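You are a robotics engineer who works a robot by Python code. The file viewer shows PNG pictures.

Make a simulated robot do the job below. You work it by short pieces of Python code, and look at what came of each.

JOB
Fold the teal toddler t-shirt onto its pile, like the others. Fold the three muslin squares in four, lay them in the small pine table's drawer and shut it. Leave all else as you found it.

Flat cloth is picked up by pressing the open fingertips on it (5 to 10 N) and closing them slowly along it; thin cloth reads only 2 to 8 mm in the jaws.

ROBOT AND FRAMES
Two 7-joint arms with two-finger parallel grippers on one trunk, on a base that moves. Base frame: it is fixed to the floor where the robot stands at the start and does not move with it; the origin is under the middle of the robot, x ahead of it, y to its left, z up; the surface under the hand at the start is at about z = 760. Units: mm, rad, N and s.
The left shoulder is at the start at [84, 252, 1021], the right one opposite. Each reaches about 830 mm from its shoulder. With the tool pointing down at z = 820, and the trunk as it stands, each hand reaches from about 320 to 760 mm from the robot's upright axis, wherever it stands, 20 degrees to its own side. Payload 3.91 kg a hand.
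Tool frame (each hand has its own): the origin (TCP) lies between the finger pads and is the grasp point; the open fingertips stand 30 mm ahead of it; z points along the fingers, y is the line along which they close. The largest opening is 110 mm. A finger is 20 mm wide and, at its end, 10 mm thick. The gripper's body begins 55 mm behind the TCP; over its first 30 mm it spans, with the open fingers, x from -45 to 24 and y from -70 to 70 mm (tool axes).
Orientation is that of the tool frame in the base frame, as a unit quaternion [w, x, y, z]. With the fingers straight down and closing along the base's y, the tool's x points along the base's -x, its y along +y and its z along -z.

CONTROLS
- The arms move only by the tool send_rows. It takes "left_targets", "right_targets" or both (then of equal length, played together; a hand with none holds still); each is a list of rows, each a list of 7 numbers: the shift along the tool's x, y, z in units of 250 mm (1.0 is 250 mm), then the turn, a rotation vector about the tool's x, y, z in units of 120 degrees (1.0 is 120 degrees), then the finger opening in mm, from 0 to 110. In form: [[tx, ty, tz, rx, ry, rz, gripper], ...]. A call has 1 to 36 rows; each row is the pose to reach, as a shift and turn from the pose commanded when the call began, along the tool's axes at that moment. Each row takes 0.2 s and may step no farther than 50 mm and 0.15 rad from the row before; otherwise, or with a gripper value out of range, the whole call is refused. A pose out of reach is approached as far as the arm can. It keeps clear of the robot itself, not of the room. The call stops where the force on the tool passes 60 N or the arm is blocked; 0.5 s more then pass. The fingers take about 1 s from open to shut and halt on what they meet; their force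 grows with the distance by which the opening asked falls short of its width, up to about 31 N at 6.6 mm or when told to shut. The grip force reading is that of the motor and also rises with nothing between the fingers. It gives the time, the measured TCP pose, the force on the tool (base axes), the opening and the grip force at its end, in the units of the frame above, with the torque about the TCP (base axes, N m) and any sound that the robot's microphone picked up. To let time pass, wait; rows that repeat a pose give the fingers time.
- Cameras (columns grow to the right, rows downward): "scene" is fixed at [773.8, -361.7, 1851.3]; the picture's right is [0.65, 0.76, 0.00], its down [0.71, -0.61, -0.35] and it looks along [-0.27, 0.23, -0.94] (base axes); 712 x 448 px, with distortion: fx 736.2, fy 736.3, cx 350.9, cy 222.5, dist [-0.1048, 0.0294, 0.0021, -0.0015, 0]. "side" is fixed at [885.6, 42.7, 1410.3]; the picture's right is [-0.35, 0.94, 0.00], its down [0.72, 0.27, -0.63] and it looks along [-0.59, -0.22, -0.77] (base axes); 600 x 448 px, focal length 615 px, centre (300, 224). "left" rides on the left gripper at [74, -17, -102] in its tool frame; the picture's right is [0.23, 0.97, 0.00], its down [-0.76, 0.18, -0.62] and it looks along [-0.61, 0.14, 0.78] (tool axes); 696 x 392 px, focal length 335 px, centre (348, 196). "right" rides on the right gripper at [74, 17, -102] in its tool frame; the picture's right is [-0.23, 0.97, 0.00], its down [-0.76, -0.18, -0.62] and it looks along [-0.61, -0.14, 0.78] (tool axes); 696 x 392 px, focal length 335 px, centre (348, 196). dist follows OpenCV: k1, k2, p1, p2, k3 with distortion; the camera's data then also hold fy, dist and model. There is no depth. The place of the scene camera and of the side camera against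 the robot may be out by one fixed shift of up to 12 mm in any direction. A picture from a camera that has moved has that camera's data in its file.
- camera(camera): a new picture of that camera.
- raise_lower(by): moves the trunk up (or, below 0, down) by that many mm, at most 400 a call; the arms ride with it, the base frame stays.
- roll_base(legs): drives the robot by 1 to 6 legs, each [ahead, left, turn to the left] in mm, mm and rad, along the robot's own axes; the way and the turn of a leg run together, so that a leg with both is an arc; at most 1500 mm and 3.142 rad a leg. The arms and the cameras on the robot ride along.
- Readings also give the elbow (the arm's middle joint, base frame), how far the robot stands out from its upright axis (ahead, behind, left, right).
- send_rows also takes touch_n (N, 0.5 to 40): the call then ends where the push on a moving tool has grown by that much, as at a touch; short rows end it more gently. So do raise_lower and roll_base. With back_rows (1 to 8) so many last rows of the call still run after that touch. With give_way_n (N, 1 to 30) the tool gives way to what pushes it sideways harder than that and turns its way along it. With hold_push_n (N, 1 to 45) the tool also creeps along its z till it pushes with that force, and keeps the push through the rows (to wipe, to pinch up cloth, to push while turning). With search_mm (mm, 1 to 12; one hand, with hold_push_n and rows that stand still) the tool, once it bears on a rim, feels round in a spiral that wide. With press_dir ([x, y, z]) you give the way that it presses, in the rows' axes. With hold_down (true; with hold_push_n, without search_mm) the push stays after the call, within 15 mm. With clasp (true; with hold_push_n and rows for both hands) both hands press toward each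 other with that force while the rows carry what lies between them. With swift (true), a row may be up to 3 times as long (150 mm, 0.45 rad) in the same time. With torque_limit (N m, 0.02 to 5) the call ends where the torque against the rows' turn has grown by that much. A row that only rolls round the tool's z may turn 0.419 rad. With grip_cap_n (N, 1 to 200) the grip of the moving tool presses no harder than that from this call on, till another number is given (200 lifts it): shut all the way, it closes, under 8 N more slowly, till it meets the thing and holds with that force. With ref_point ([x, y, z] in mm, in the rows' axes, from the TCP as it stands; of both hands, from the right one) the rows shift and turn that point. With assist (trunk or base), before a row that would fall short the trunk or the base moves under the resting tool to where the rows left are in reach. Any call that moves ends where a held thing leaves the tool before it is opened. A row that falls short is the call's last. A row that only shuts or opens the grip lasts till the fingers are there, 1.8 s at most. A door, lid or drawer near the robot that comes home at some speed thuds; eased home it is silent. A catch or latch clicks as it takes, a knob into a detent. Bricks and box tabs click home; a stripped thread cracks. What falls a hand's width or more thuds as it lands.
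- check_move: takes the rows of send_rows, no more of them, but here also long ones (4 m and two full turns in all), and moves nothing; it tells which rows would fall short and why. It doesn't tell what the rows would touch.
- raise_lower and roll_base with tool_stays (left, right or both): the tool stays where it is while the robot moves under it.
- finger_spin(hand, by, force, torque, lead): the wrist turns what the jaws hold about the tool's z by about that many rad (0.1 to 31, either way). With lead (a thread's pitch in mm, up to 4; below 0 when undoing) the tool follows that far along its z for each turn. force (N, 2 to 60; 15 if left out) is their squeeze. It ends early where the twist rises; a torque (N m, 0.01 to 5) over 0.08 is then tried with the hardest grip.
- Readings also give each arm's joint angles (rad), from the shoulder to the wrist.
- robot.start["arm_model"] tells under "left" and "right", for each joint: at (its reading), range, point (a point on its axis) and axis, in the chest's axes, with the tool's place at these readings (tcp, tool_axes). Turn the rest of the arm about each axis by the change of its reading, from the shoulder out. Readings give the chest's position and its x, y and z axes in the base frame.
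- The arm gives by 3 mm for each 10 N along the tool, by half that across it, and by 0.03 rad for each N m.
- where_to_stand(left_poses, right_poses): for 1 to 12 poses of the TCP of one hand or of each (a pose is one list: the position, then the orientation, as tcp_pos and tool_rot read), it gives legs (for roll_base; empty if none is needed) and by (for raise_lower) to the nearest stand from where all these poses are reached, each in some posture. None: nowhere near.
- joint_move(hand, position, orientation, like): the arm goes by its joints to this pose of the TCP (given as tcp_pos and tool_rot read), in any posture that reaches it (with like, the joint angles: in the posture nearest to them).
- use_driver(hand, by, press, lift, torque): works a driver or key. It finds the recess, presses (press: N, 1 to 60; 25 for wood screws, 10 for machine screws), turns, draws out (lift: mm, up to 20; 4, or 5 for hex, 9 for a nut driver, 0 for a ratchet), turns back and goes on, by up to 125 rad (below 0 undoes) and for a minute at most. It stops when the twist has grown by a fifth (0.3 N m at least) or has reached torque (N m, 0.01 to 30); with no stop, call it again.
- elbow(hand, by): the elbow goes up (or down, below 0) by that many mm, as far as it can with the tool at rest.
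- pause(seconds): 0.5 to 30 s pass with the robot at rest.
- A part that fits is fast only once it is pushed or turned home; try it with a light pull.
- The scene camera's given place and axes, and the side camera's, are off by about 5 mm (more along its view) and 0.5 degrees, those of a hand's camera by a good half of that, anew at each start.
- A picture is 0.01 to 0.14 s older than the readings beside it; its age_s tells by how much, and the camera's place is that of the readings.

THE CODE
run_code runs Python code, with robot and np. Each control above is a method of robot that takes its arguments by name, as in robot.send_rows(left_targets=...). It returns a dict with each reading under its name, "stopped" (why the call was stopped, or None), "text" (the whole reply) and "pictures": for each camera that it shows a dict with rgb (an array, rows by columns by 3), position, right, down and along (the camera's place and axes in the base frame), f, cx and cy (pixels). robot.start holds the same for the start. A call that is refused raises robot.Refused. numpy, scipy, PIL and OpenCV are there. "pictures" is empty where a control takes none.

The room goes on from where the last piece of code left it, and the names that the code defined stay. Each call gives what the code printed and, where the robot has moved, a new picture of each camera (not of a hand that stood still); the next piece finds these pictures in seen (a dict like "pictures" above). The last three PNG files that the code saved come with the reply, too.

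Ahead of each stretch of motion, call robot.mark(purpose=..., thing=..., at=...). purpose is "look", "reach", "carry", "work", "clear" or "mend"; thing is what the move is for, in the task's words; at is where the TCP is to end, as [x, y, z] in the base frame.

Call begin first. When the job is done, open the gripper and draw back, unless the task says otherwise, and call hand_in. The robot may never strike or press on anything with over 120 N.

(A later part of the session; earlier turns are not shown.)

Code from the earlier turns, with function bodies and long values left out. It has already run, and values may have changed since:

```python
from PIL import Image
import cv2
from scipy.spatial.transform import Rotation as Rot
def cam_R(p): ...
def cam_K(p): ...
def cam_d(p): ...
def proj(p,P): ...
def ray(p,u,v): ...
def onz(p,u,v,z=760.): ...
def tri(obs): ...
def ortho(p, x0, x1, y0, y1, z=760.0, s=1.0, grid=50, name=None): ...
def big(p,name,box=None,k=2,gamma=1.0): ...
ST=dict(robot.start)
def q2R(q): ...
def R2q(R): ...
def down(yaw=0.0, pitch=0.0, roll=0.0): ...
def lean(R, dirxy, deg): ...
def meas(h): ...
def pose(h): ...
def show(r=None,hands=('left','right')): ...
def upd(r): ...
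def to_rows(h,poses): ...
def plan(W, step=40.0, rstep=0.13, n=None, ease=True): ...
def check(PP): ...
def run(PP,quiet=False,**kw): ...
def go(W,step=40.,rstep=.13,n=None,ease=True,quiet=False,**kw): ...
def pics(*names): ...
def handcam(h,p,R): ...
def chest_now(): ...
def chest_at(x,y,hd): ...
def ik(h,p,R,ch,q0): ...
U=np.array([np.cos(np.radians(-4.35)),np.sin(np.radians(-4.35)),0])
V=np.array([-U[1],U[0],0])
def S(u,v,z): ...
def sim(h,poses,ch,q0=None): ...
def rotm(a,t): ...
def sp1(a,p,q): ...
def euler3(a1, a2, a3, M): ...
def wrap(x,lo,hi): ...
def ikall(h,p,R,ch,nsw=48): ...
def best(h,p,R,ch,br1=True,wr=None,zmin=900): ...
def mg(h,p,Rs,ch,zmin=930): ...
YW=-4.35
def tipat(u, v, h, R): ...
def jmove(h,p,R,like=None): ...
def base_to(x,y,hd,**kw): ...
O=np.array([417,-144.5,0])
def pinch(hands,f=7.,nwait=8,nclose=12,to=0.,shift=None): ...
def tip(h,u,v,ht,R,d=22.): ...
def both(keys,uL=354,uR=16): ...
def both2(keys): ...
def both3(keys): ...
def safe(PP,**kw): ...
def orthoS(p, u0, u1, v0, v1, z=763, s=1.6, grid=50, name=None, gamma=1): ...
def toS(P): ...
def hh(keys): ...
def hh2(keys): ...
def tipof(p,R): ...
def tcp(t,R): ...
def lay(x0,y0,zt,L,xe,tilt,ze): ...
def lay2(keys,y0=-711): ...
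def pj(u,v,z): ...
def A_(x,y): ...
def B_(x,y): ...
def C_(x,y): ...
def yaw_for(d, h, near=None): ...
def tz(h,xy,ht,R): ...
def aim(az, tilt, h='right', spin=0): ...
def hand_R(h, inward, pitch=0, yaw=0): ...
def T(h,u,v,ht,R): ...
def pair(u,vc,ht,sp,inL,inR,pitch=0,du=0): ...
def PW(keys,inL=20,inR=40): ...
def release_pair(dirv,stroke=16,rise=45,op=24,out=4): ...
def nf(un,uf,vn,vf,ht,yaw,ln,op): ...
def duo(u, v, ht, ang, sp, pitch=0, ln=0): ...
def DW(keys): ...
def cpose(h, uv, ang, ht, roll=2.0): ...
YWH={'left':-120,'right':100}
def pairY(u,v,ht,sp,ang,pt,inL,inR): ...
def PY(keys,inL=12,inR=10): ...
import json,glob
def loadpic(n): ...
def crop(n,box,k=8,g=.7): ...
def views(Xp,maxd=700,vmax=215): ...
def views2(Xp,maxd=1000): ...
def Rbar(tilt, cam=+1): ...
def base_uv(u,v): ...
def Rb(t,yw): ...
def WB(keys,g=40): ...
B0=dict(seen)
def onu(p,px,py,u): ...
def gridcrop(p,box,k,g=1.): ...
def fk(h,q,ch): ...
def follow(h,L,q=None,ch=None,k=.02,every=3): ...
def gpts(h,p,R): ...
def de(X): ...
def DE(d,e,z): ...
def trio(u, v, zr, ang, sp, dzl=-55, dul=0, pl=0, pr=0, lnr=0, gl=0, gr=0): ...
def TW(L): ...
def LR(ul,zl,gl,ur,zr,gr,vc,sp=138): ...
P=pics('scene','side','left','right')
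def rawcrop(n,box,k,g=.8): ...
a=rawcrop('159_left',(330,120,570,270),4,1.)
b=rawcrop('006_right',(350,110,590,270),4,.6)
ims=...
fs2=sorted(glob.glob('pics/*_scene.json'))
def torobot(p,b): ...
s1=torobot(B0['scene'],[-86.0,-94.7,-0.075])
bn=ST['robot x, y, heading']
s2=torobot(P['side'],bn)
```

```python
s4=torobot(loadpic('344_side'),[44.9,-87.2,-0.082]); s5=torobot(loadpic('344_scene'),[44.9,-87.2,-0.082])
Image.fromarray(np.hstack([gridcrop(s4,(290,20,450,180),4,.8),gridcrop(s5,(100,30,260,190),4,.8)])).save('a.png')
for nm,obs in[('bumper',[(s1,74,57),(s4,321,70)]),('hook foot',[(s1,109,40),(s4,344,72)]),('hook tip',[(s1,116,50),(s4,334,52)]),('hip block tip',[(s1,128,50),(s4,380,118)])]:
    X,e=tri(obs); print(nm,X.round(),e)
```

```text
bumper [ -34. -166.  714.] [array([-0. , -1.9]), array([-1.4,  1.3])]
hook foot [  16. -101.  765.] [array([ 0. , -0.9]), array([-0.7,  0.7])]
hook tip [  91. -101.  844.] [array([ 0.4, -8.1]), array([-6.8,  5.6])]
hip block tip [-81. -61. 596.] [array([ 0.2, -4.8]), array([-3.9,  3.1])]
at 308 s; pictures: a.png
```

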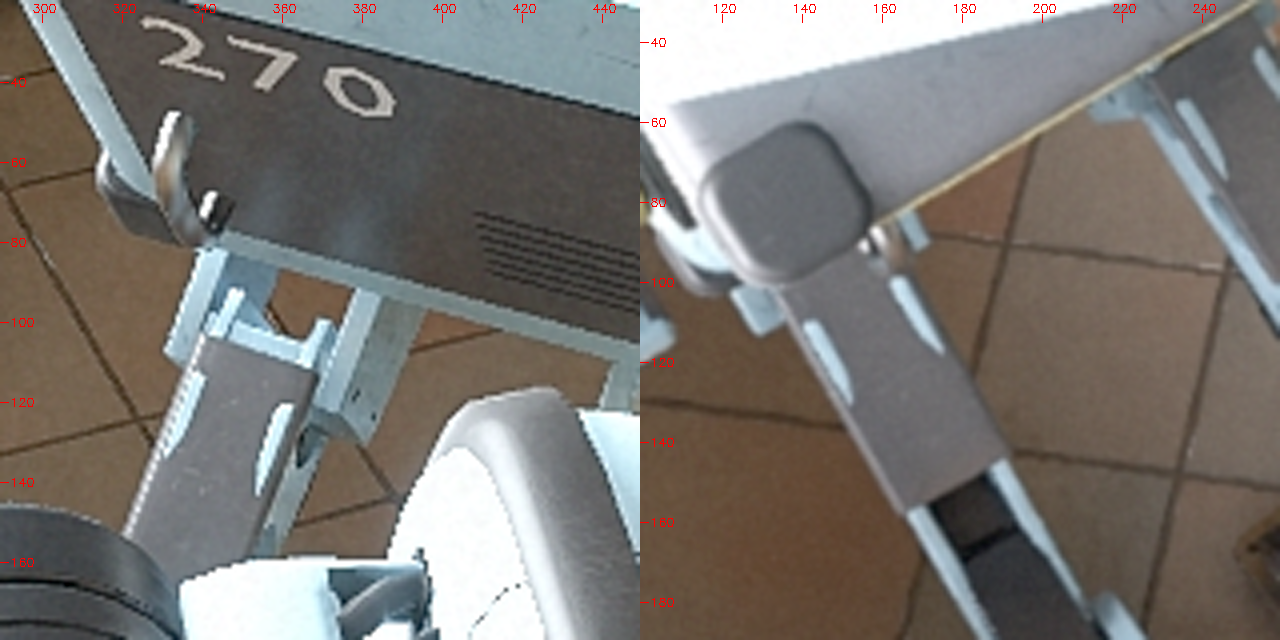

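```python
def dirv(a): return np.array([np.cos(np.radians(a)),np.sin(np.radians(a))])
YWH['left']=-120; YWH['right']=70
A=np.array([295,-237.])
pA,RA,sA=cpose('left',A+8*dirv(-123)+14*dirv(-45),-45,55)
RB=down(YW+45); pB=T('right',305,-490,100,RB)
ch=chest_at(*base_uv(-360,-255),YW); print(best('left',pA,RA,ch,wr=-1),best('left',pA-[0,0,55],RA,ch,wr=-1),best('right',pB,RB,ch,wr=-1))
robot.mark(purpose='reach',thing='white muslin square',at=[float(x) for x in pA])
base_to(*base_uv(-360,-255),YW)
print(toS(meas('left')[0]),toS(meas('right')[0]))
PP=plan({'left':[(S(170,-215,880),down(YW-112),38),(pA,RA,38)],'right':[(S(160,-395,905),down(YW+68),38),(pB,RB,40)]},step=38)
r=safe(PP)
P=pics('left','right')
Image.fromarray(np.hstack([orthoS(P['left'],240,380,-320,-180,z=765,s=4,grid=10),orthoS(P['right'],300,440,-560,-420,z=764,s=4,grid=10,gamma=.7)])).save('a.png'); big(P['right'],'b.png',k=2,gamma=.7)
```

```text
(0.32, [2.2, -0.08, -1.59, 0.68, 1.61, -1.55, -1.6], [464.0, -207.0, 1035.0]) (0.32, [2.11, -0.08, -1.6, 0.67, 1.56, -1.47, -1.6], [463.0, -209.0, 1004.0]) (0.44, [2.36, 0.46, -1.76, 1.03, 1.77, -1.57, -0.23], [398.0, -772.0, 1076.0])
t 309.9 stopped: None base [39.1, -373.2, -0.08] out [470.0, 320.0, 420.0, 450.0] chest [103.3, -375.5, 1035.6]
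  left pos [442.2, -347.6, 858.5] z [-0. -0. -1.] y [ 1.   -0.08 -0.  ] F [0.2, -0.1, -0.4] w 39.5 g 0.0 elb [462.1, -39.7, 1022.0] q [2.15, 0.43, -1.47, 2.08, 1.6, -1.65, 0.08]
  right pos [415.5, -484.4, 844.8] z [ 0.  0. -1.] y [-1.    0.08  0.  ] F [0.4, 0.0, 0.1] w 33.9 g 0.0 elb [391.2, -792.1, 1029.1] q [2.18, 0.52, -1.55, 2.19, 1.6, -1.59, 0.1]
[  40.53231981 -200.60354197  858.5       ] [  24.28536429 -339.03463109  844.8       ]
t 312.7 stopped: None base [39.4, -373.4, -0.08] out [720.0, 320.0, 310.0, 440.0] chest [103.2, -375.6, 1036.6]
  left pos [696.5, -418.5, 848.7] z [ 0.02 -0.02 -1.  ] y [ 0.65 -0.76  0.03] F [-0.1, -0.5, -0.3] w 39.5 g 0.0 elb [463.1, -206.9, 1025.9] q [2.16, -0.08, -1.48, 0.68, 1.5, -1.59, -1.6]
  right pos [683.8, -655.8, 890.4] z [-0.   -0.01 -1.  ] y [-0.65  0.76 -0.  ] F [0.4, 0.4, -0.1] w 39.9 g 0.0 elb [400.0, -772.0, 1051.0] q [2.25, 0.46, -1.54, 1.02, 1.6, -1.67, -0.22]
   left joints allow a turn about the tool's z of: [1.396, -4.538] | right joints allow a turn about the tool's z of: [3.142, -2.793]
at 313 s; pictures: scene, right, left, side, a.png, b.png
```

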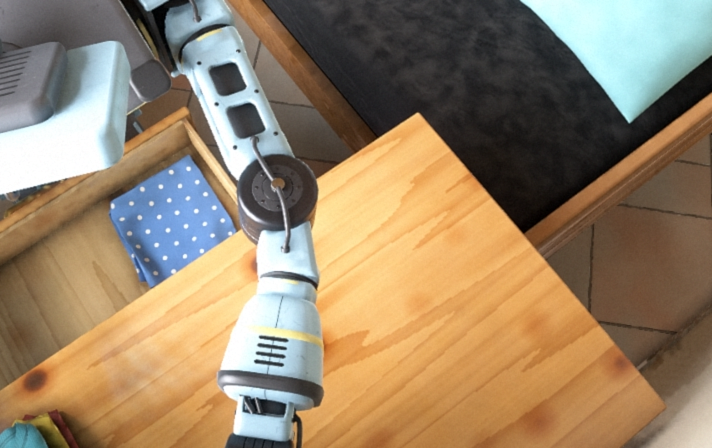

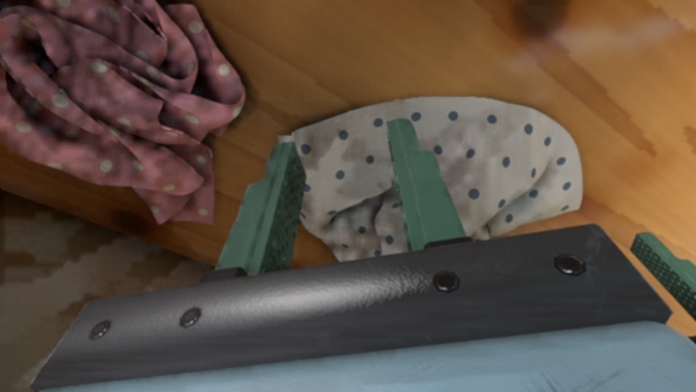

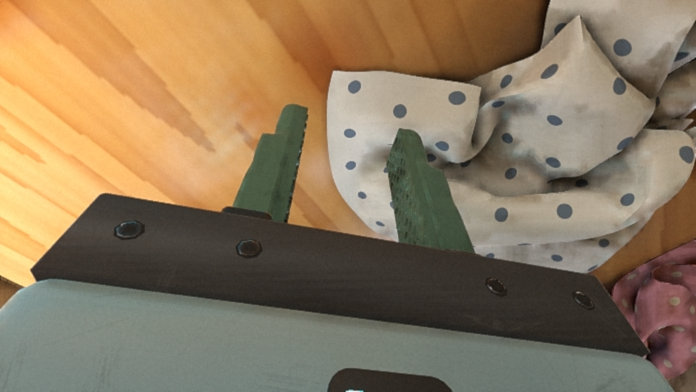

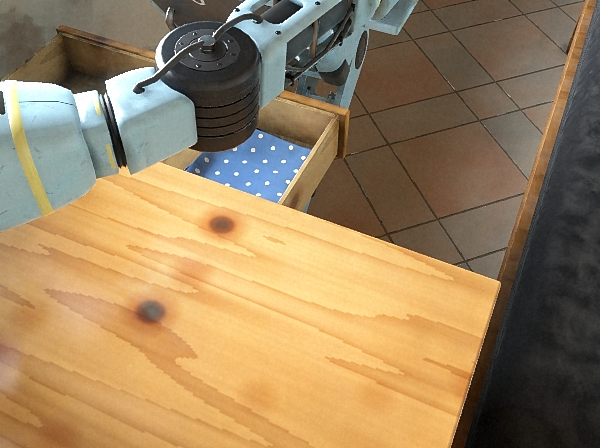

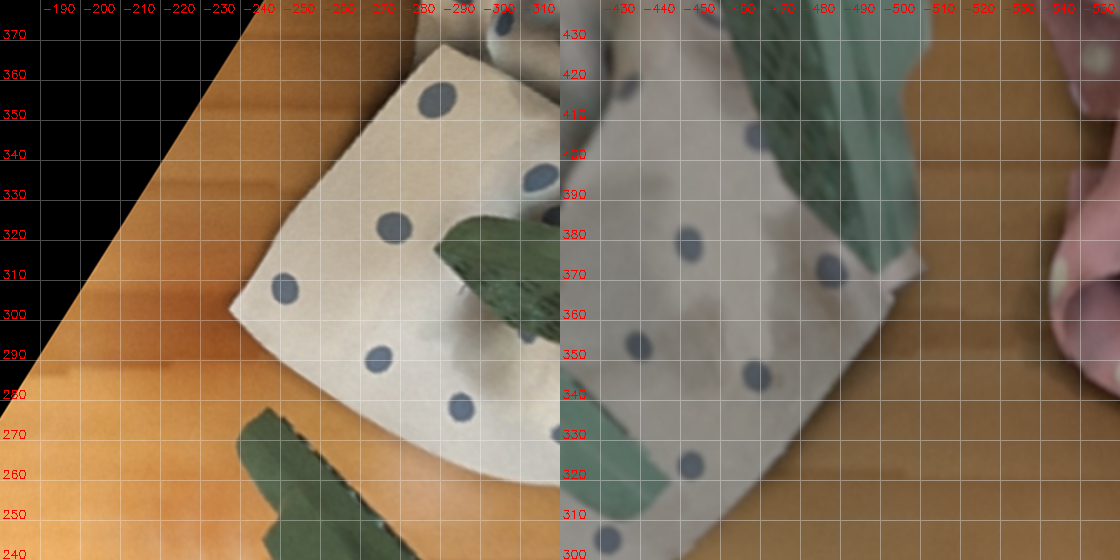

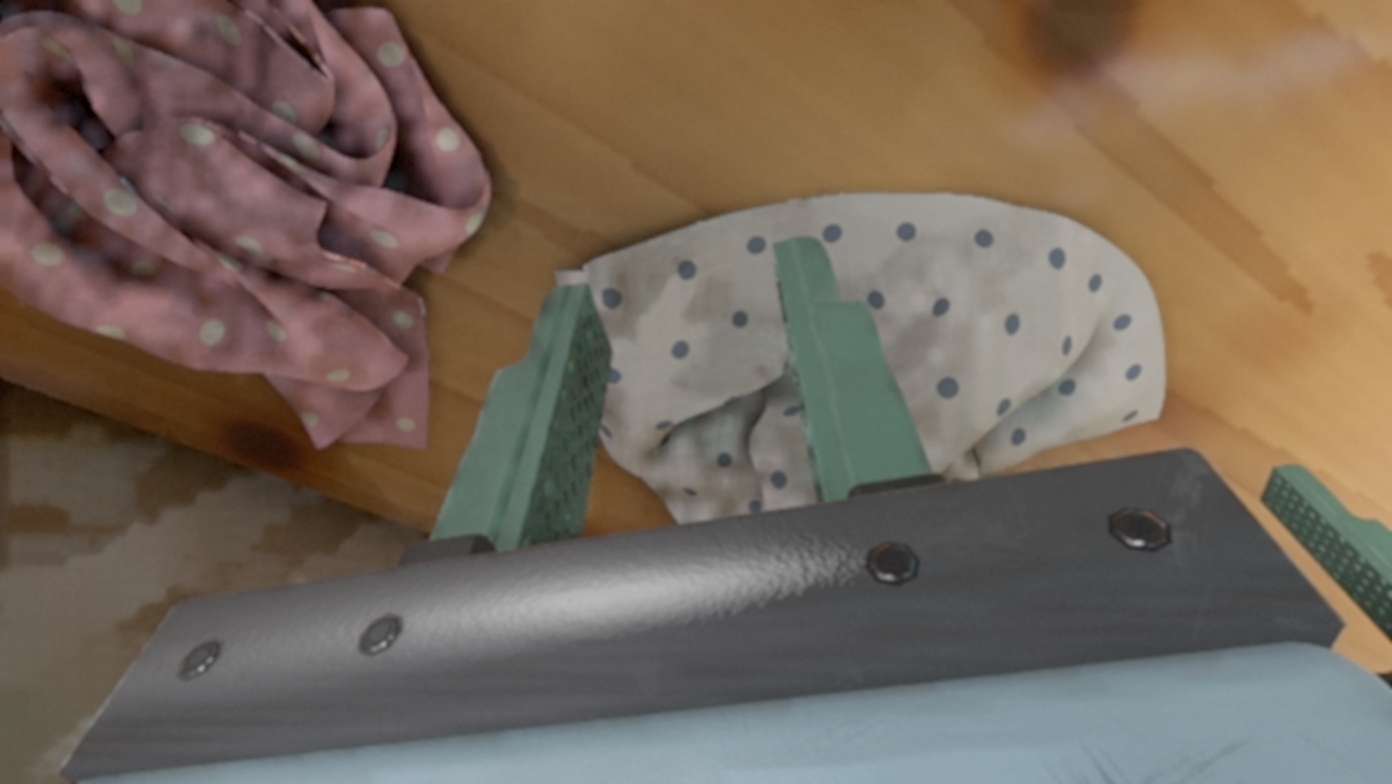

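```python
WP0=P
A=np.array([303,-237.])
pA,RA,sA=cpose('left',A+9*dirv(-130)+13*dirv(-42),-42,4)
PP=plan({'left':[(pA+[0,0,18],RA,38),(pA,RA,38)]},step=18); r=safe(PP,quiet=True)
r=pinch(('left',),f=7,nwait=6,nclose=12,shift={'left':sA*12})
if r['left_width']>1.5:
    robot.mark(purpose='work',thing='white muslin square',at=[float(x) for x in T('left',215,-135,22,RA)])
    pl,Rl=meas('left')
    PP=plan({'left':[(pl+[0,0,14],Rl,0),(T('left',270,-205,22,Rl),Rl,0),(T('left',215,-135,22,Rl),Rl,0)]},step=18); r=safe(PP)
P=pics('left','right')
orthoS(P['right'],220,460,-560,-240,z=764,s=3.5,grid=20,gamma=.7,name='a.png')
```

```text
t 317.9 stopped: None base [39.4, -373.4, -0.08] out [730.0, 320.0, 320.0, 440.0] chest [102.4, -375.6, 1036.6]
  left pos [711.1, -427.2, 795.7] z [ 0.03 -0.02 -1.  ] y [ 0.69 -0.72  0.04] F [-1.4, 0.8, 7.0] w 2.5 g 31.0 elb [445.1, -259.1, 1002.0] q [2.09, -0.24, -1.48, 0.34, 1.44, -1.49, -1.73]
   left hand out of reach, approached as far as the arm can: row 18 (row 18: the arm would meet the robot's body; short by 1.0 mm and 0.0 rad) | left joints allow a turn about the tool's z of: [1.222, 0.0]
t 320.8 stopped: None base [39.4, -373.4, -0.08] out [720.0, 320.0, 440.0, 440.0] chest [103.2, -375.5, 1036.6]
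  left pos [620.2, -294.8, 813.2] z [ 0.02 -0.02 -1.  ] y [ 0.69 -0.73  0.03] F [0.2, -0.2, -0.1] w 2.3 g 31.1 elb [455.9, -27.0, 985.0] q [2.02, 0.47, -1.42, 1.52, 1.43, -1.62, -1.26]
   left joints allow a turn about the tool's z of: [1.745, -4.363]
at 321 s; pictures: scene, left, side, a.png
```

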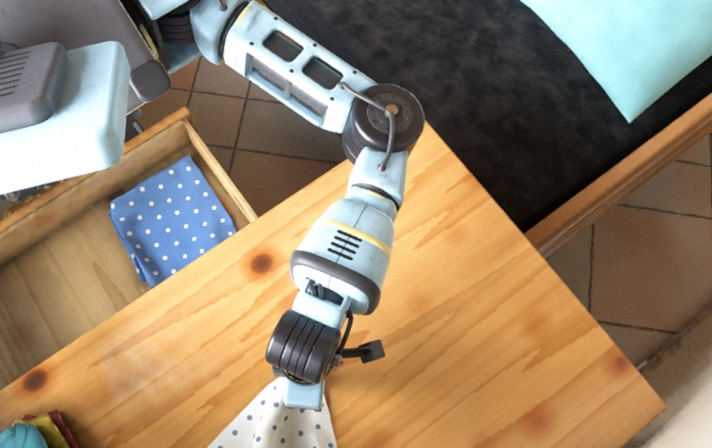

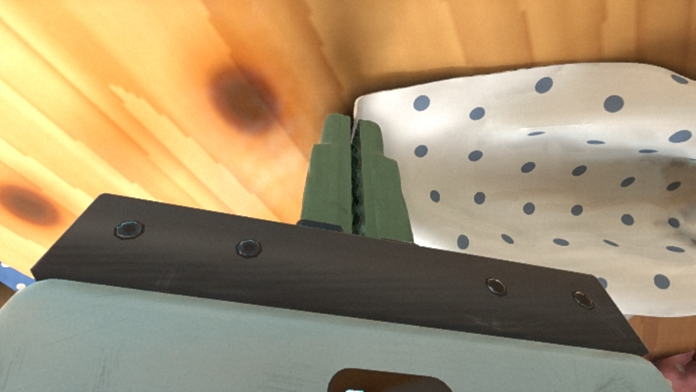

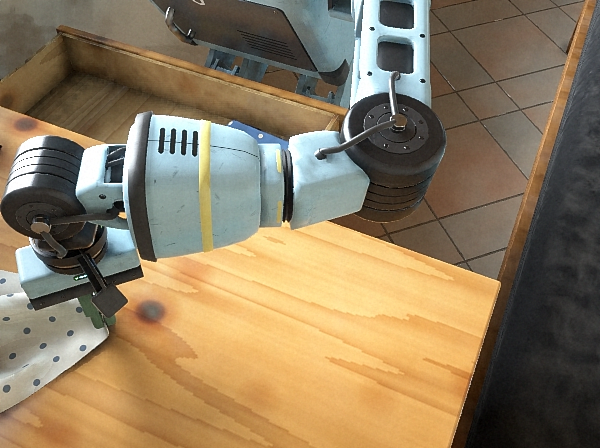

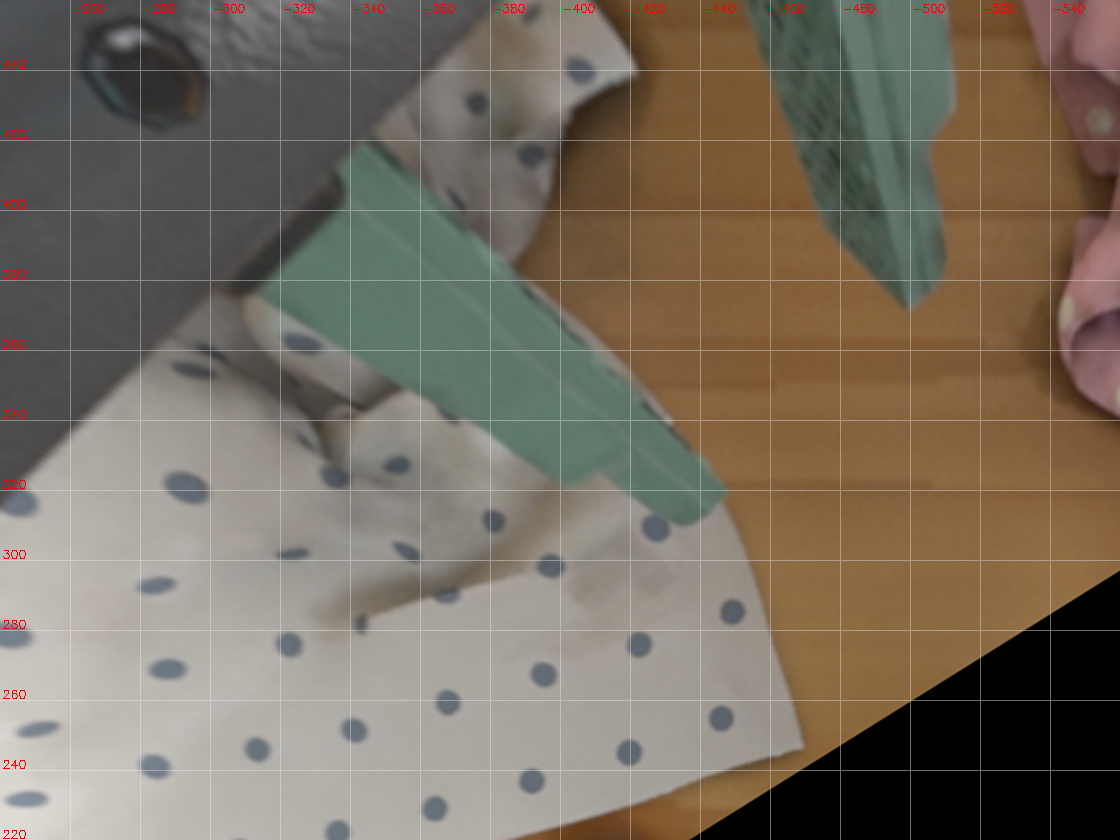

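```python
WP1=P
YWH['right']=100
pl,Rl=meas('left'); Rl2=lean(down(YW-118),dirv(-30)@np.array([U,V]),2)
pB,RB,sB=cpose('right',(243,-385),22,62)
robot.mark(purpose='reach',thing='white muslin square',at=[float(x) for x in pB])
PP=plan({'left':[(T('left',205,-55,22,Rl2),Rl2,0)],'right':[(pB,RB,38)]},step=22); r=safe(PP)
P=pics('left','right','scene')
Image.fromarray(np.hstack([orthoS(P['right'],180,320,-460,-320,z=761,s=4,grid=10,gamma=.7),orthoS(P['scene'],130,410,-320,-40,z=763,s=2,grid=50)])).save('a.png')
```

```text
t 323.4 stopped: None base [39.4, -373.4, -0.08] out [660.0, 320.0, 510.0, 430.0] chest [102.7, -375.6, 1038.4]
  left pos [615.8, -214.4, 812.9] z [ 0.03 -0.02 -1.  ] y [ 0.85 -0.53  0.03] F [0.1, -0.3, -0.2] w 2.3 g 30.8 elb [428.1, 36.8, 986.1] q [2.0, 0.68, -1.41, 1.64, 1.43, -1.61, -1.1]
  right pos [629.0, -546.2, 852.5] z [ 0.03  0.01 -1.  ] y [-0.95 -0.31 -0.03] F [0.5, -0.1, 0.3] w 39.9 g 0.0 elb [404.0, -765.9, 1032.1] q [2.18, 0.44, -1.54, 1.4, 1.56, -1.57, -1.0]
   left joints allow a turn about the tool's z of: [1.92, -4.189] | right joints allow a turn about the tool's z of: [4.014, -1.92]
at 324 s; pictures: scene, right, left, side, a.png
```

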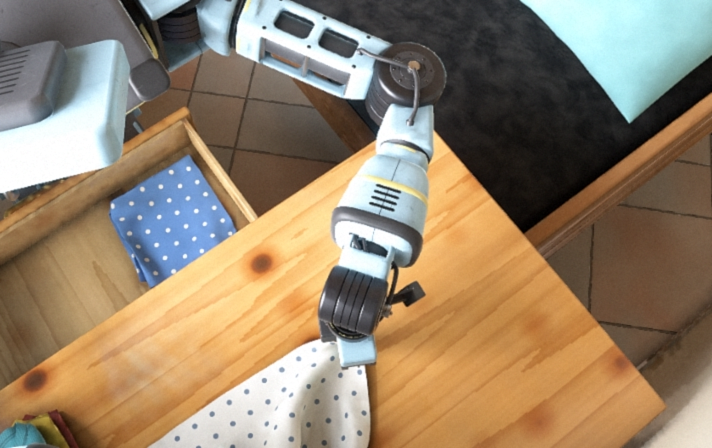

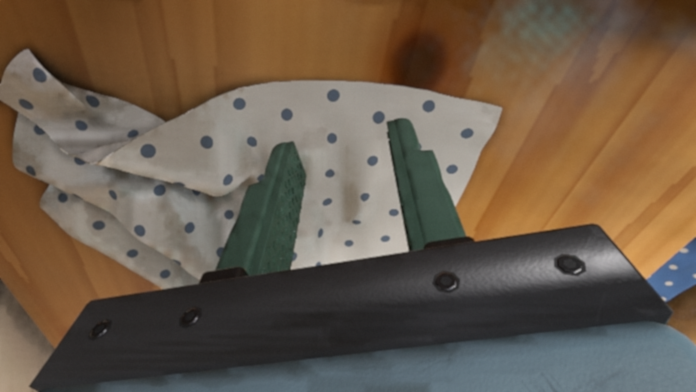

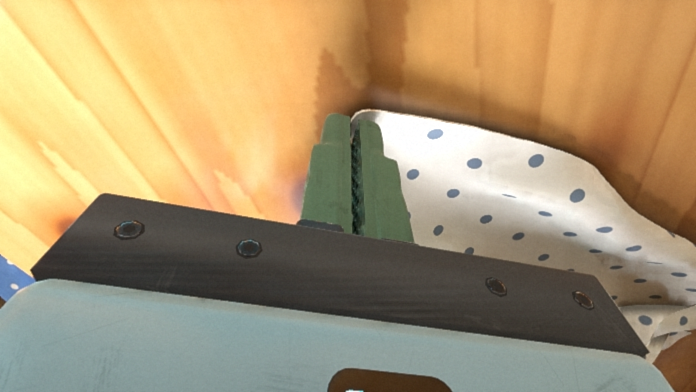

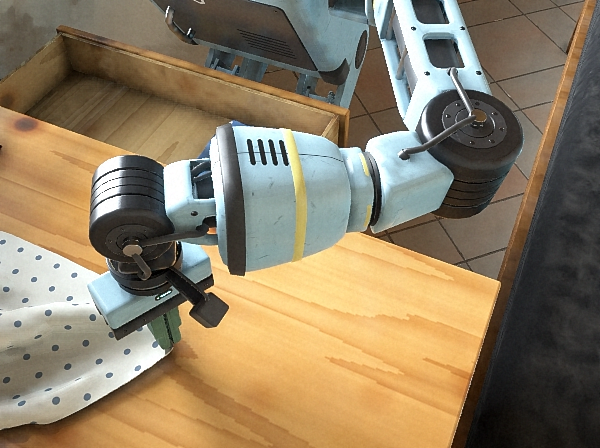

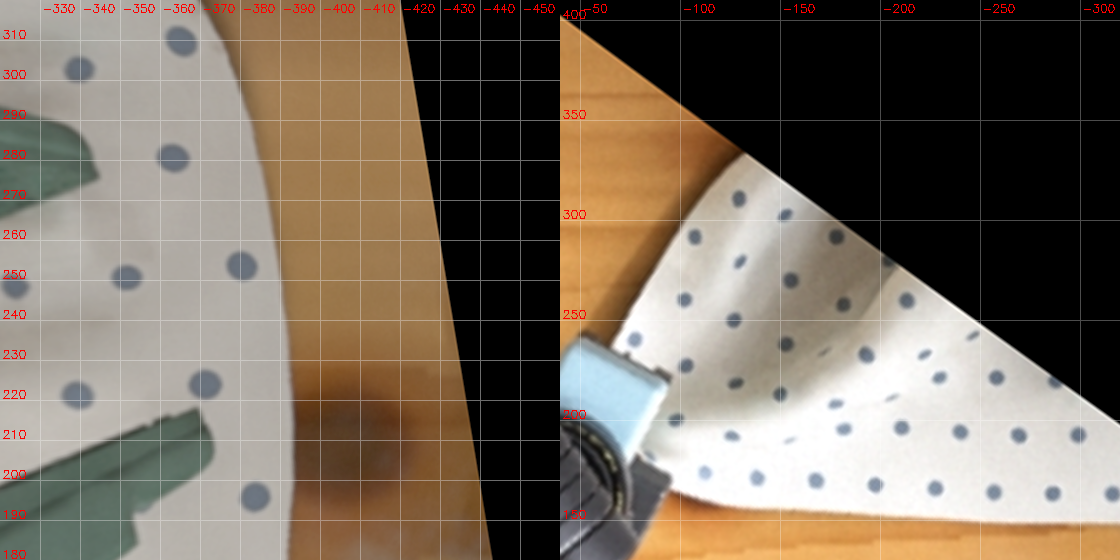

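```python
c=P['right']
Bp=toS(onz(c,502,107,761))[:2]; e1=toS(onz(c,462,198,761))[:2]-Bp; e2=toS(onz(c,440,92,761))[:2]-Bp
print(Bp,np.degrees(np.arctan2(e1[1],e1[0])),np.degrees(np.arctan2(e2[1],e2[0])))
orthoS(c,110,250,-460,-320,z=761,s=5,grid=10,gamma=.7,name='a.png')
```

```text
[ 152.19671025 -390.65082677] 92.0519723137416 -3.7176479977118997
at 324 s; pictures: a.png
```

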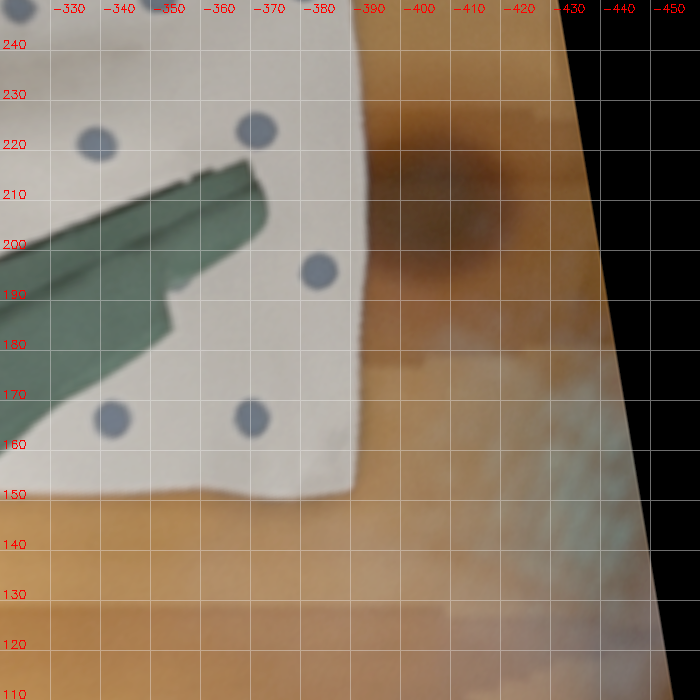

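```python
pB,RB,sB=cpose('right',(165.5,-378.5),8,4)
robot.mark(purpose='reach',thing='white muslin square',at=[float(x) for x in pB])
PP=plan({'right':[(pB+[0,0,25]+12*U,RB,38),(pB,RB,38)]},step=26); r=safe(PP,quiet=True)
r=pinch(('right',),f=7,nwait=6,nclose=12,shift={'right':sB*12})
print(toS(tipof(*meas('left'))),toS(tipof(*meas('right'))))
def sheet(u,vc,ht,sp,pt=0,yl=-92,yr=98,inL=8,inR=8,du=0,dh=0):
    RL=lean(lean(down(YW+yl),-V,inL),U,pt); RR=lean(lean(down(YW+yr),V,inR),U,pt)
    return (T('left',u+du,vc+sp/2,ht+dh,RL),RL,0),(T('right',u-du,vc-sp/2,ht-dh,RR),RR,0)
if r['right_width']>1.5:
    K=[sheet(195,-218,45,322,0,-112,98,1,1,12),sheet(215,-226,170,327,4,-98,98,5,5,4),sheet(225,-236,290,329,10),sheet(225,-240,368,329,12)]
    robot.mark(purpose='work',thing='white muslin square',at=[float(x) for x in K[-1][1][0]])
    PP=plan(TW(K),step=28); o=follow('right',PP['right'],every=5); r=safe(PP)
```

```text
t 335.8 stopped: None base [39.4, -373.4, -0.08] out [620.0, 320.0, 500.0, 460.0] chest [102.7, -375.6, 1036.1]
  right pos [570.2, -533.1, 787.4] z [ 0.06 -0.   -1.  ] y [-1.   -0.06 -0.06] F [-0.5, -1.3, 6.5] w 0.0 g 6.0 elb [392.0, -790.0, 1008.9] q [2.13, 0.52, -1.66, 1.68, 1.47, -1.45, -0.53]
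   right joints allow a turn about the tool's z of: [3.491, -2.443] | hardest press of base, trunk or arm so far: 63 N | stops so far: 1
[204.22670712 -55.85650743 784.11644043] [ 183.97594746 -375.80246727  757.45069726]
at 336 s; hardest press of base, trunk or arm so far: 63 N; pictures: scene, right, side
```

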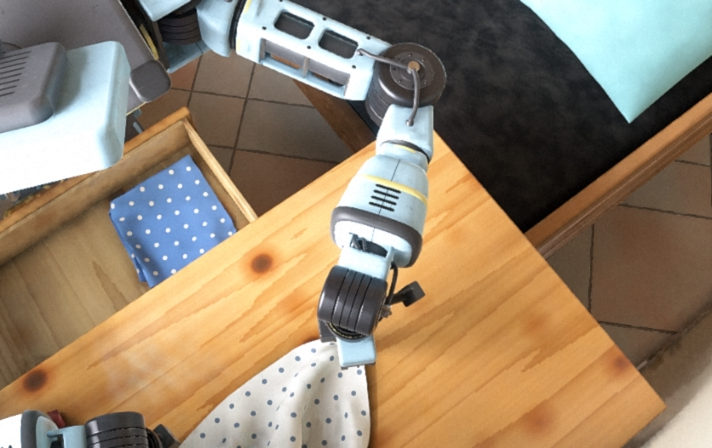

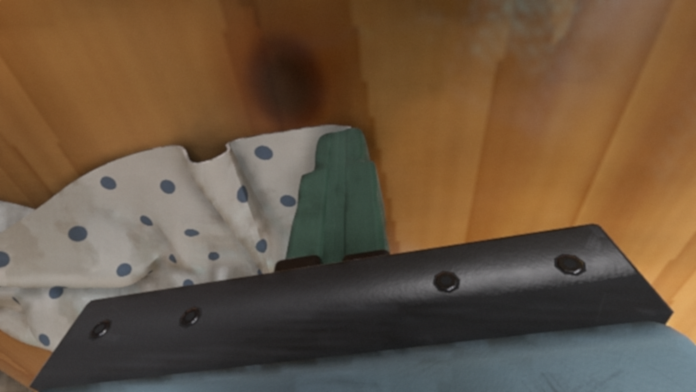

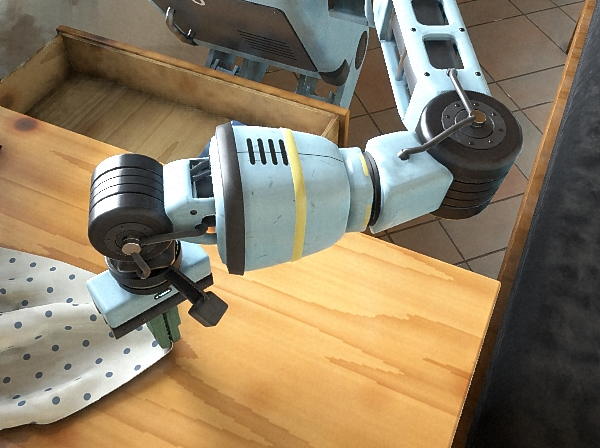

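```python
for k in ST:
    if k not in('text','pictures','arm_model') and not k.startswith(('left_','right_')): print(k,':',ST[k])
print(r['text'])
fs=sorted(glob.glob('pics/*_right.json')+glob.glob('pics/*_left.json'))
for X in ([392,-850,1000],[100,-850,1000],[600,-870,950]):
    print(X,[(l[0],l[1],l[2]) for l in views2(np.array(X,float),1500)])
```

```text
stopped : None
time_s : 335.8
trunk travel left (down, up) : [-285.0, 229.0]
robot x, y, heading : [39.4, -373.4, -0.08]
stands out : [620.0, 320.0, 500.0, 460.0]
chest position : [102.7, -375.6, 1036.1]
chest axes : [[0.8229, -0.0645, -0.5644], [0.0782, 0.9969, 0.0], [0.5627, -0.0442, 0.8255]]
right joints allow a turn about the tool's z of : [3.491, -2.443]
left joints allow a turn about the tool's z of : [1.92, -4.189]
right hand out of reach, approached as far as the arm can : row 7 (row 7: the arm would meet the robot's body; short by 22.0 mm and 0.052 rad)
left hand out of reach, approached as far as the arm can : row 18 (row 18: the arm would meet the robot's body; short by 1.0 mm and 0.0 rad)
the right forearm leant on something, up to 63 N : 
hardest press of base, trunk or arm so far : 63 N
stops so far : 1
stopped in row 5 (right hand) : the arm was blocked (forearm on something outside); the commanded pose is now the measured one
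time_s: 335.8
left_tcp_pos: [615.6, -215.1, 814.1]
left_tool_rot: [0.015, 0.876, 0.482, 0.007]
left_contact_force: [0.0, -0.2, -0.2]
left_torque: [0.02, -0.01, -0.04]
left_width: 2.3
left_grip_force: 31.2
left_joint angles: [2.011, 0.675, -1.405, 1.646, 1.438, -1.614, -1.101]
left_elbow: [429.1, 37.0, 984.9]
right_tcp_pos: [570.2, -533.1, 787.4]
right_tool_rot: [-0.019, 0.728, -0.685, 0.022]
right_contact_force: [-0.5, -1.3, 6.5]
right_torque: [-0.02, 0.08, 0.01]
right_width: 0.0
right_grip_force: 6.0
right_joint angles: [2.128, 0.517, -1.655, 1.682, 1.468, -1.447, -0.534]
right_elbow: [392.0, -790.0, 1008.9]
right joints allow a turn about the tool's z of: [3.491, -2.443]
trunk travel left (down, up): [-285.0, 229.0]
robot x, y, heading: [39.4, -373.4, -0.08]
stands out: [620.0, 320.0, 500.0, 460.0]
chest position: [102.7, -375.6, 1036.1]
chest axes: [[0.8229, -0.0645, -0.5644], [0.0782, 0.9969, 0.0], [0.5627, -0.0442, 0.8255]]
hardest press of base, trunk or arm so far: 63 N
stops so far: 1
[392, -850, 1000] [(389, '006_right', [55.0, 109.0]), (1064, '246_left', [257.0, 310.0]), (1072, '252_left', [261.0, 309.0]), (1081, '257_left', [265.0, 310.0])]
[100, -850, 1000] [(1139, '246_left', [154.0, 298.0]), (1144, '252_left', [159.0, 298.0]), (1150, '257_left', [164.0, 299.0])]
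[600, -870, 950] [(315, '177_right', [116.0, 301.0]), (495, '006_right', [203.0, 235.0]), (1087, '246_left', [329.0, 302.0]), (1097, '252_left', [333.0, 302.0]), (1108, '257_left', [335.0, 303.0])]
at 336 s; hardest press of base, trunk or arm so far: 63 N; pictures: none, as the robot has not moved
```

```python
ims=[]
for n in ['006_right','177_right','246_left','257_left']:
    d=loadpic(n); im=(255*(d['rgb']/255.)**.7).astype(np.uint8)
    for X,col in(([392,-790,1009],(255,0,0)),([392,-850,1009],(0,255,0)),([392,-790,945],(0,0,255))):
        q=proj(d,np.array([X],float))[0]; cv2.circle(im,(int(q[0]),int(q[1])),4,col,-1)
    cv2.putText(im,n,(5,380),0,.7,(255,0,0),2); ims.append(im); print(n,d['position'])
Image.fromarray(np.vstack([np.hstack(ims[:2]),np.hstack(ims[2:])])).save('a.png')
big(loadpic('006_right'),'b.png',(0,0,400,300),k=3,gamma=.6)
```

```text
006_right [ 369.5 -573.4 1272.6]
177_right [ 407.2 -686.7 1119.3]
246_left [ 532.5  183.4 1208.5]
257_left [ 512.3  202.4 1213.5]
at 336 s; hardest press of base, trunk or arm so far: 63 N; pictures: a.png, b.png
```

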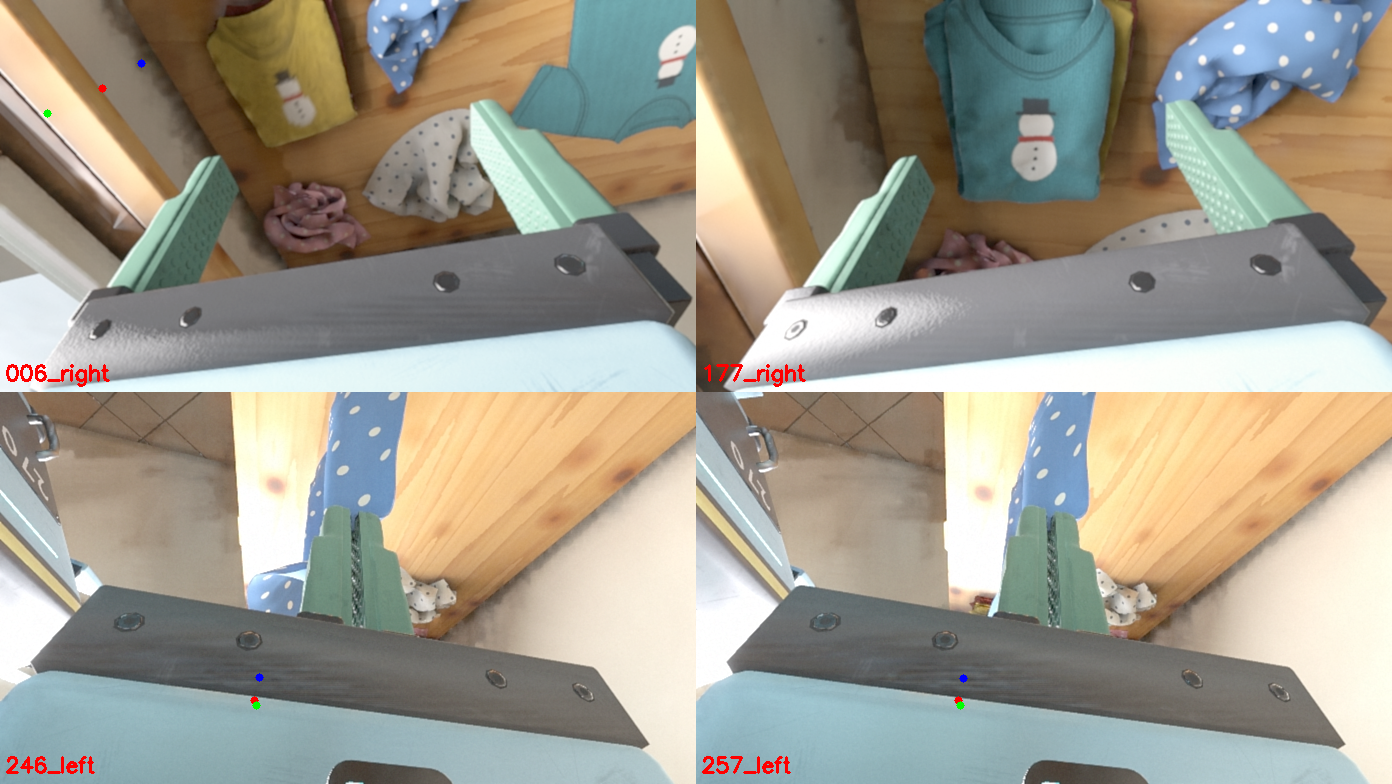

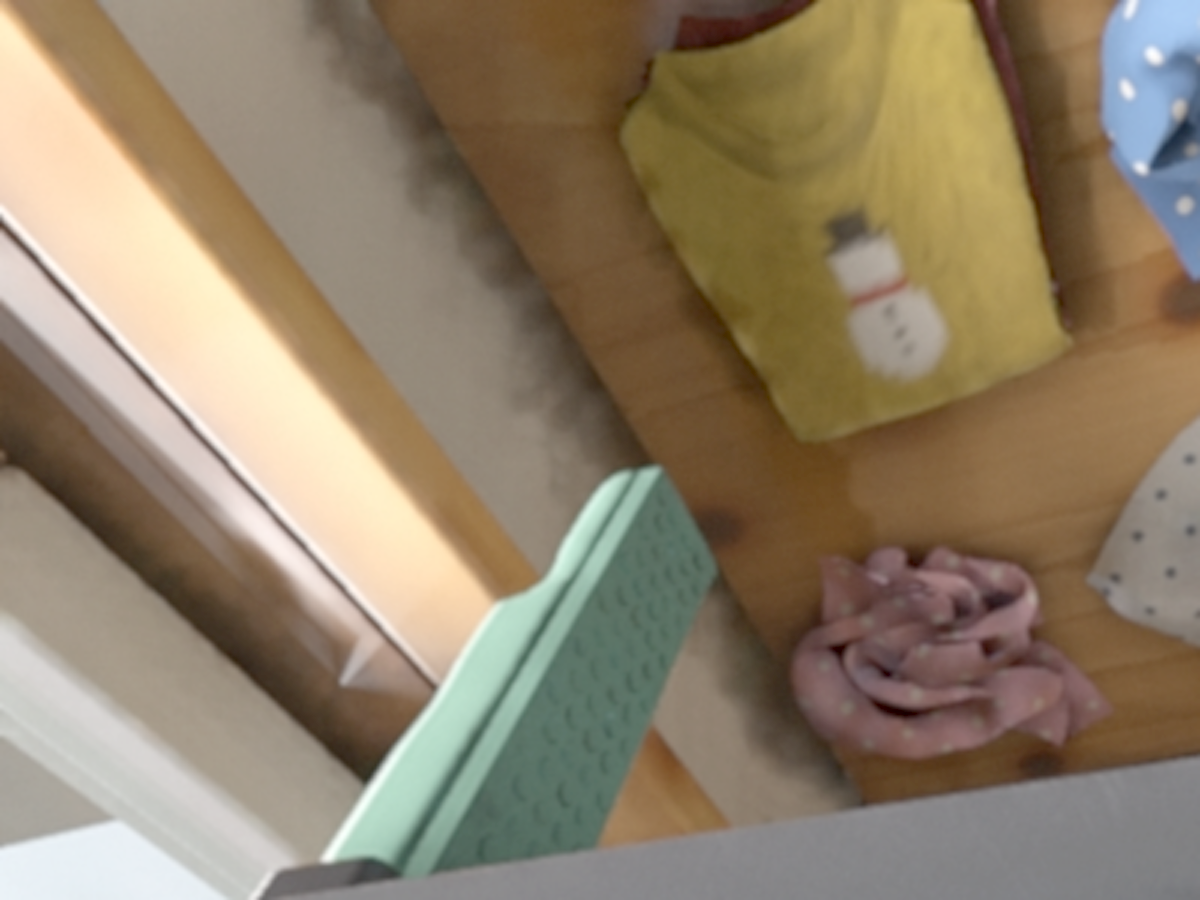

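```python
da,db=loadpic('006_right'),loadpic('177_right')
Image.fromarray(np.hstack([gridcrop(da,(0,0,200,300),3,1),gridcrop(db,(0,0,200,300),3,1)])).save('a.png')
def line2(pa,la,pb,lb):
    na=np.cross(ray(pa,*la[0]),ray(pa,*la[1])); nb=np.cross(ray(pb,*lb[0]),ray(pb,*lb[1]))
    return [toS(np.linalg.solve(np.array([na,nb,U]),[na@pa['position'],nb@pb['position'],(O+u*U)@U])).round() for u in(0,150,300)]
print('top front',line2(da,[(3,3),(165,199)],db,[(2,112),(98,285)]))
print('lower front',line2(da,[(32,0),(178,192)],db,[(2,45),(117,238)]))
print('elbow',toS(np.array(ST['right_elbow'])))
```

```text
top front [array([   0., -670., 1007.]), array([ 150., -711.,  961.]), array([ 300., -752.,  914.])]
lower front [array([   0., -598., 1070.]), array([ 150., -712.,  933.]), array([ 300., -826.,  797.])]
elbow [  24.03248599 -645.53674537 1008.9       ]
at 336 s; hardest press of base, trunk or arm so far: 63 N; pictures: a.png
```

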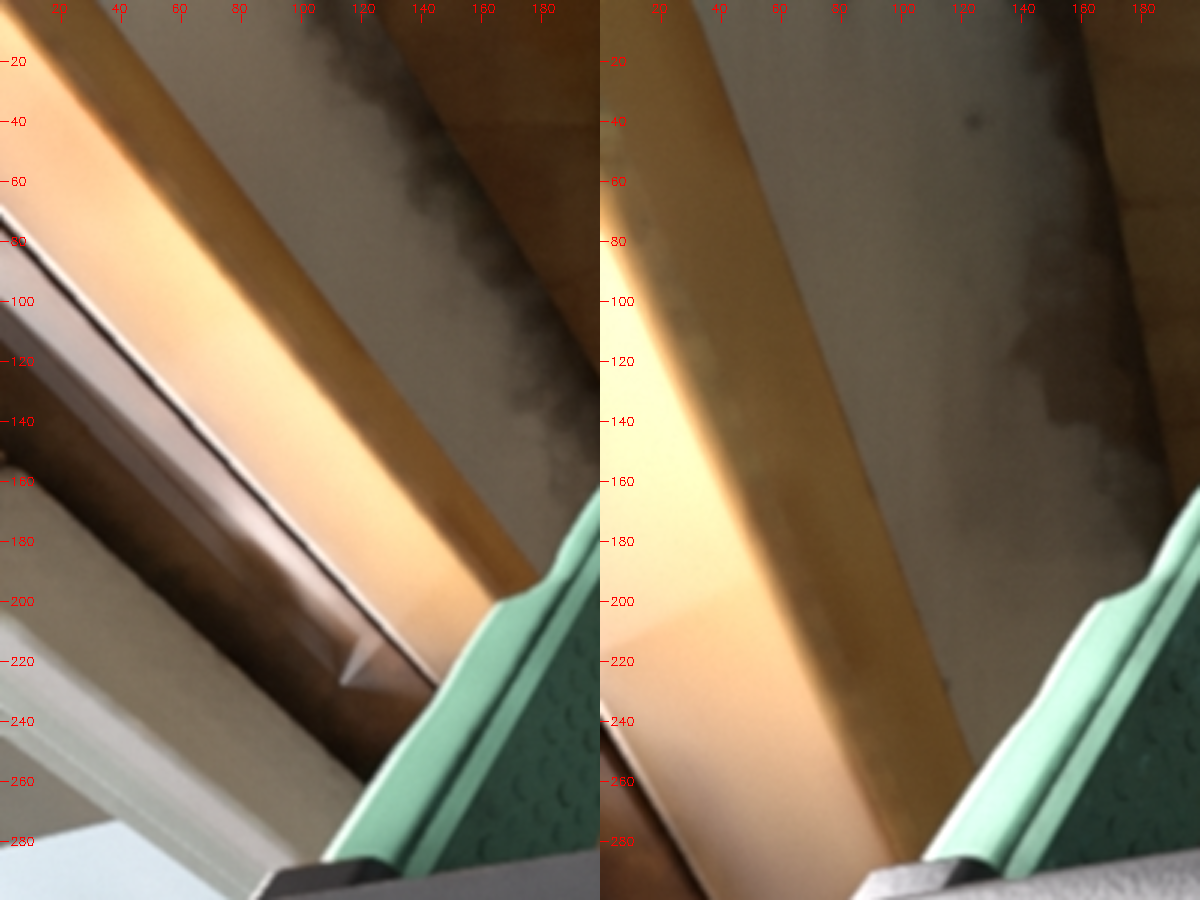

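```python
def cut(p,px):  # v(z) relation of a line parallel to u
    d=ray(p,*px); c=toS(p['position']); return c[1],c[2],(d@V)/d[2]
def meet(la,lb):
    v1,z1=cut(da,la[0])[:2]; k1=np.mean([cut(da,q)[2] for q in la]); v2,z2=cut(db,lb[0])[:2]; k2=np.mean([cut(db,q)[2] for q in lb])
    z=(v2-v1+k1*z1-k2*z2)/(k1-k2); return round(v1+k1*(z-z1)),round(z),[round(cut(da,q)[2],3) for q in la],[round(cut(db,q)[2],3) for q in lb]
print('top front',meet([(3,2),(165,199)],[(2,68),(98,285)]))
print('lower front',meet([(32,0),(178,192)],[(31,0),(124,250)]))
print('back of sill',meet([(0,70),(146,229)],[(0,237),(38,299)]))
print('table edge',meet([(127,2),(199,122)],[(160,2),(191,168)]))
```

```text
top front (-743, 925, [np.float64(0.896), np.float64(0.896)], [np.float64(1.031), np.float64(1.042)])
lower front (-861, 752, [np.float64(0.82), np.float64(0.829)], [np.float64(0.868), np.float64(0.87)])
back of sill (-793, 932, [np.float64(1.06), np.float64(1.068)], [np.float64(1.349), np.float64(1.347)])
table edge (-699, 820, [np.float64(0.588), np.float64(0.596)], [np.float64(0.523), np.float64(0.532)])
at 336 s; hardest press of base, trunk or arm so far: 63 N; pictures: none, as the robot has not moved
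```

```python
MISHAP='right forearm/elbow pressed on something at the right wall (window sill by position), 63 N, t~326 s'
pr,Rr=meas('right')
robot.mark(purpose='mend',thing='white muslin square',at=[float(x) for x in pr+[0,0,50]])
pB,RB,sB=cpose('right',(186,-377),8,50)
PP=plan({'right':[(pr+[0,0,20],Rr,0),(pB,RB,38)]},step=18); r=safe(PP)
if r is not None and r['stopped'] is None:
    base_to(*base_uv(-372,-120),YW,tool_stays='both')
P=pics('right','scene')
Image.fromarray(orthoS(P['right'],130,270,-440,-300,z=761,s=5,grid=10,gamma=.7)).save('a.png'); print(toS(np.array(ST['right_elbow'])))
```

```text
t 337.0 stopped: None base [39.4, -373.4, -0.08] out [620.0, 320.0, 510.0, 460.0] chest [103.0, -375.6, 1036.1]
  right pos [572.8, -535.6, 836.6] z [ 0.04  0.   -1.  ] y [-1.   -0.07 -0.04] F [0.4, 0.2, 0.1] w 38.1 g 0.1 elb [391.9, -791.1, 1030.0] q [2.19, 0.52, -1.59, 1.67, 1.55, -1.54, -0.57]
   right joints allow a turn about the tool's z of: [3.491, -2.443] | hardest press of base, trunk or arm so far: 63 N | stops so far: 1
t 340.6 stopped: None base [33.0, -233.7, -0.073] out [640.0, 320.0, 390.0, 540.0] chest [100.9, -237.5, 1035.7]
  left pos [615.9, -213.9, 813.7] z [ 0.03 -0.02 -1.  ] y [ 0.85 -0.53  0.03] F [0.0, -0.2, -0.3] w 2.3 g 31.2 elb [464.0, 59.8, 984.1] q [2.04, 0.3, -1.43, 1.42, 1.41, -1.62, -0.96]
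  right pos [572.6, -534.5, 836.2] z [ 0.04  0.   -1.  ] y [-1.   -0.07 -0.04] F [0.7, 0.0, 0.3] w 38.1 g 0.0 elb [328.1, -733.1, 1031.0] q [2.2, 0.83, -1.61, 1.7, 1.56, -1.52, -0.84]
   hardest press of base, trunk or arm so far: 63 N | stops so far: 1
[ -43.99924149 -593.64740103 1031.        ]
at 341 s; hardest press of base, trunk or arm so far: 63 N; pictures: scene, right, side, a.png
```

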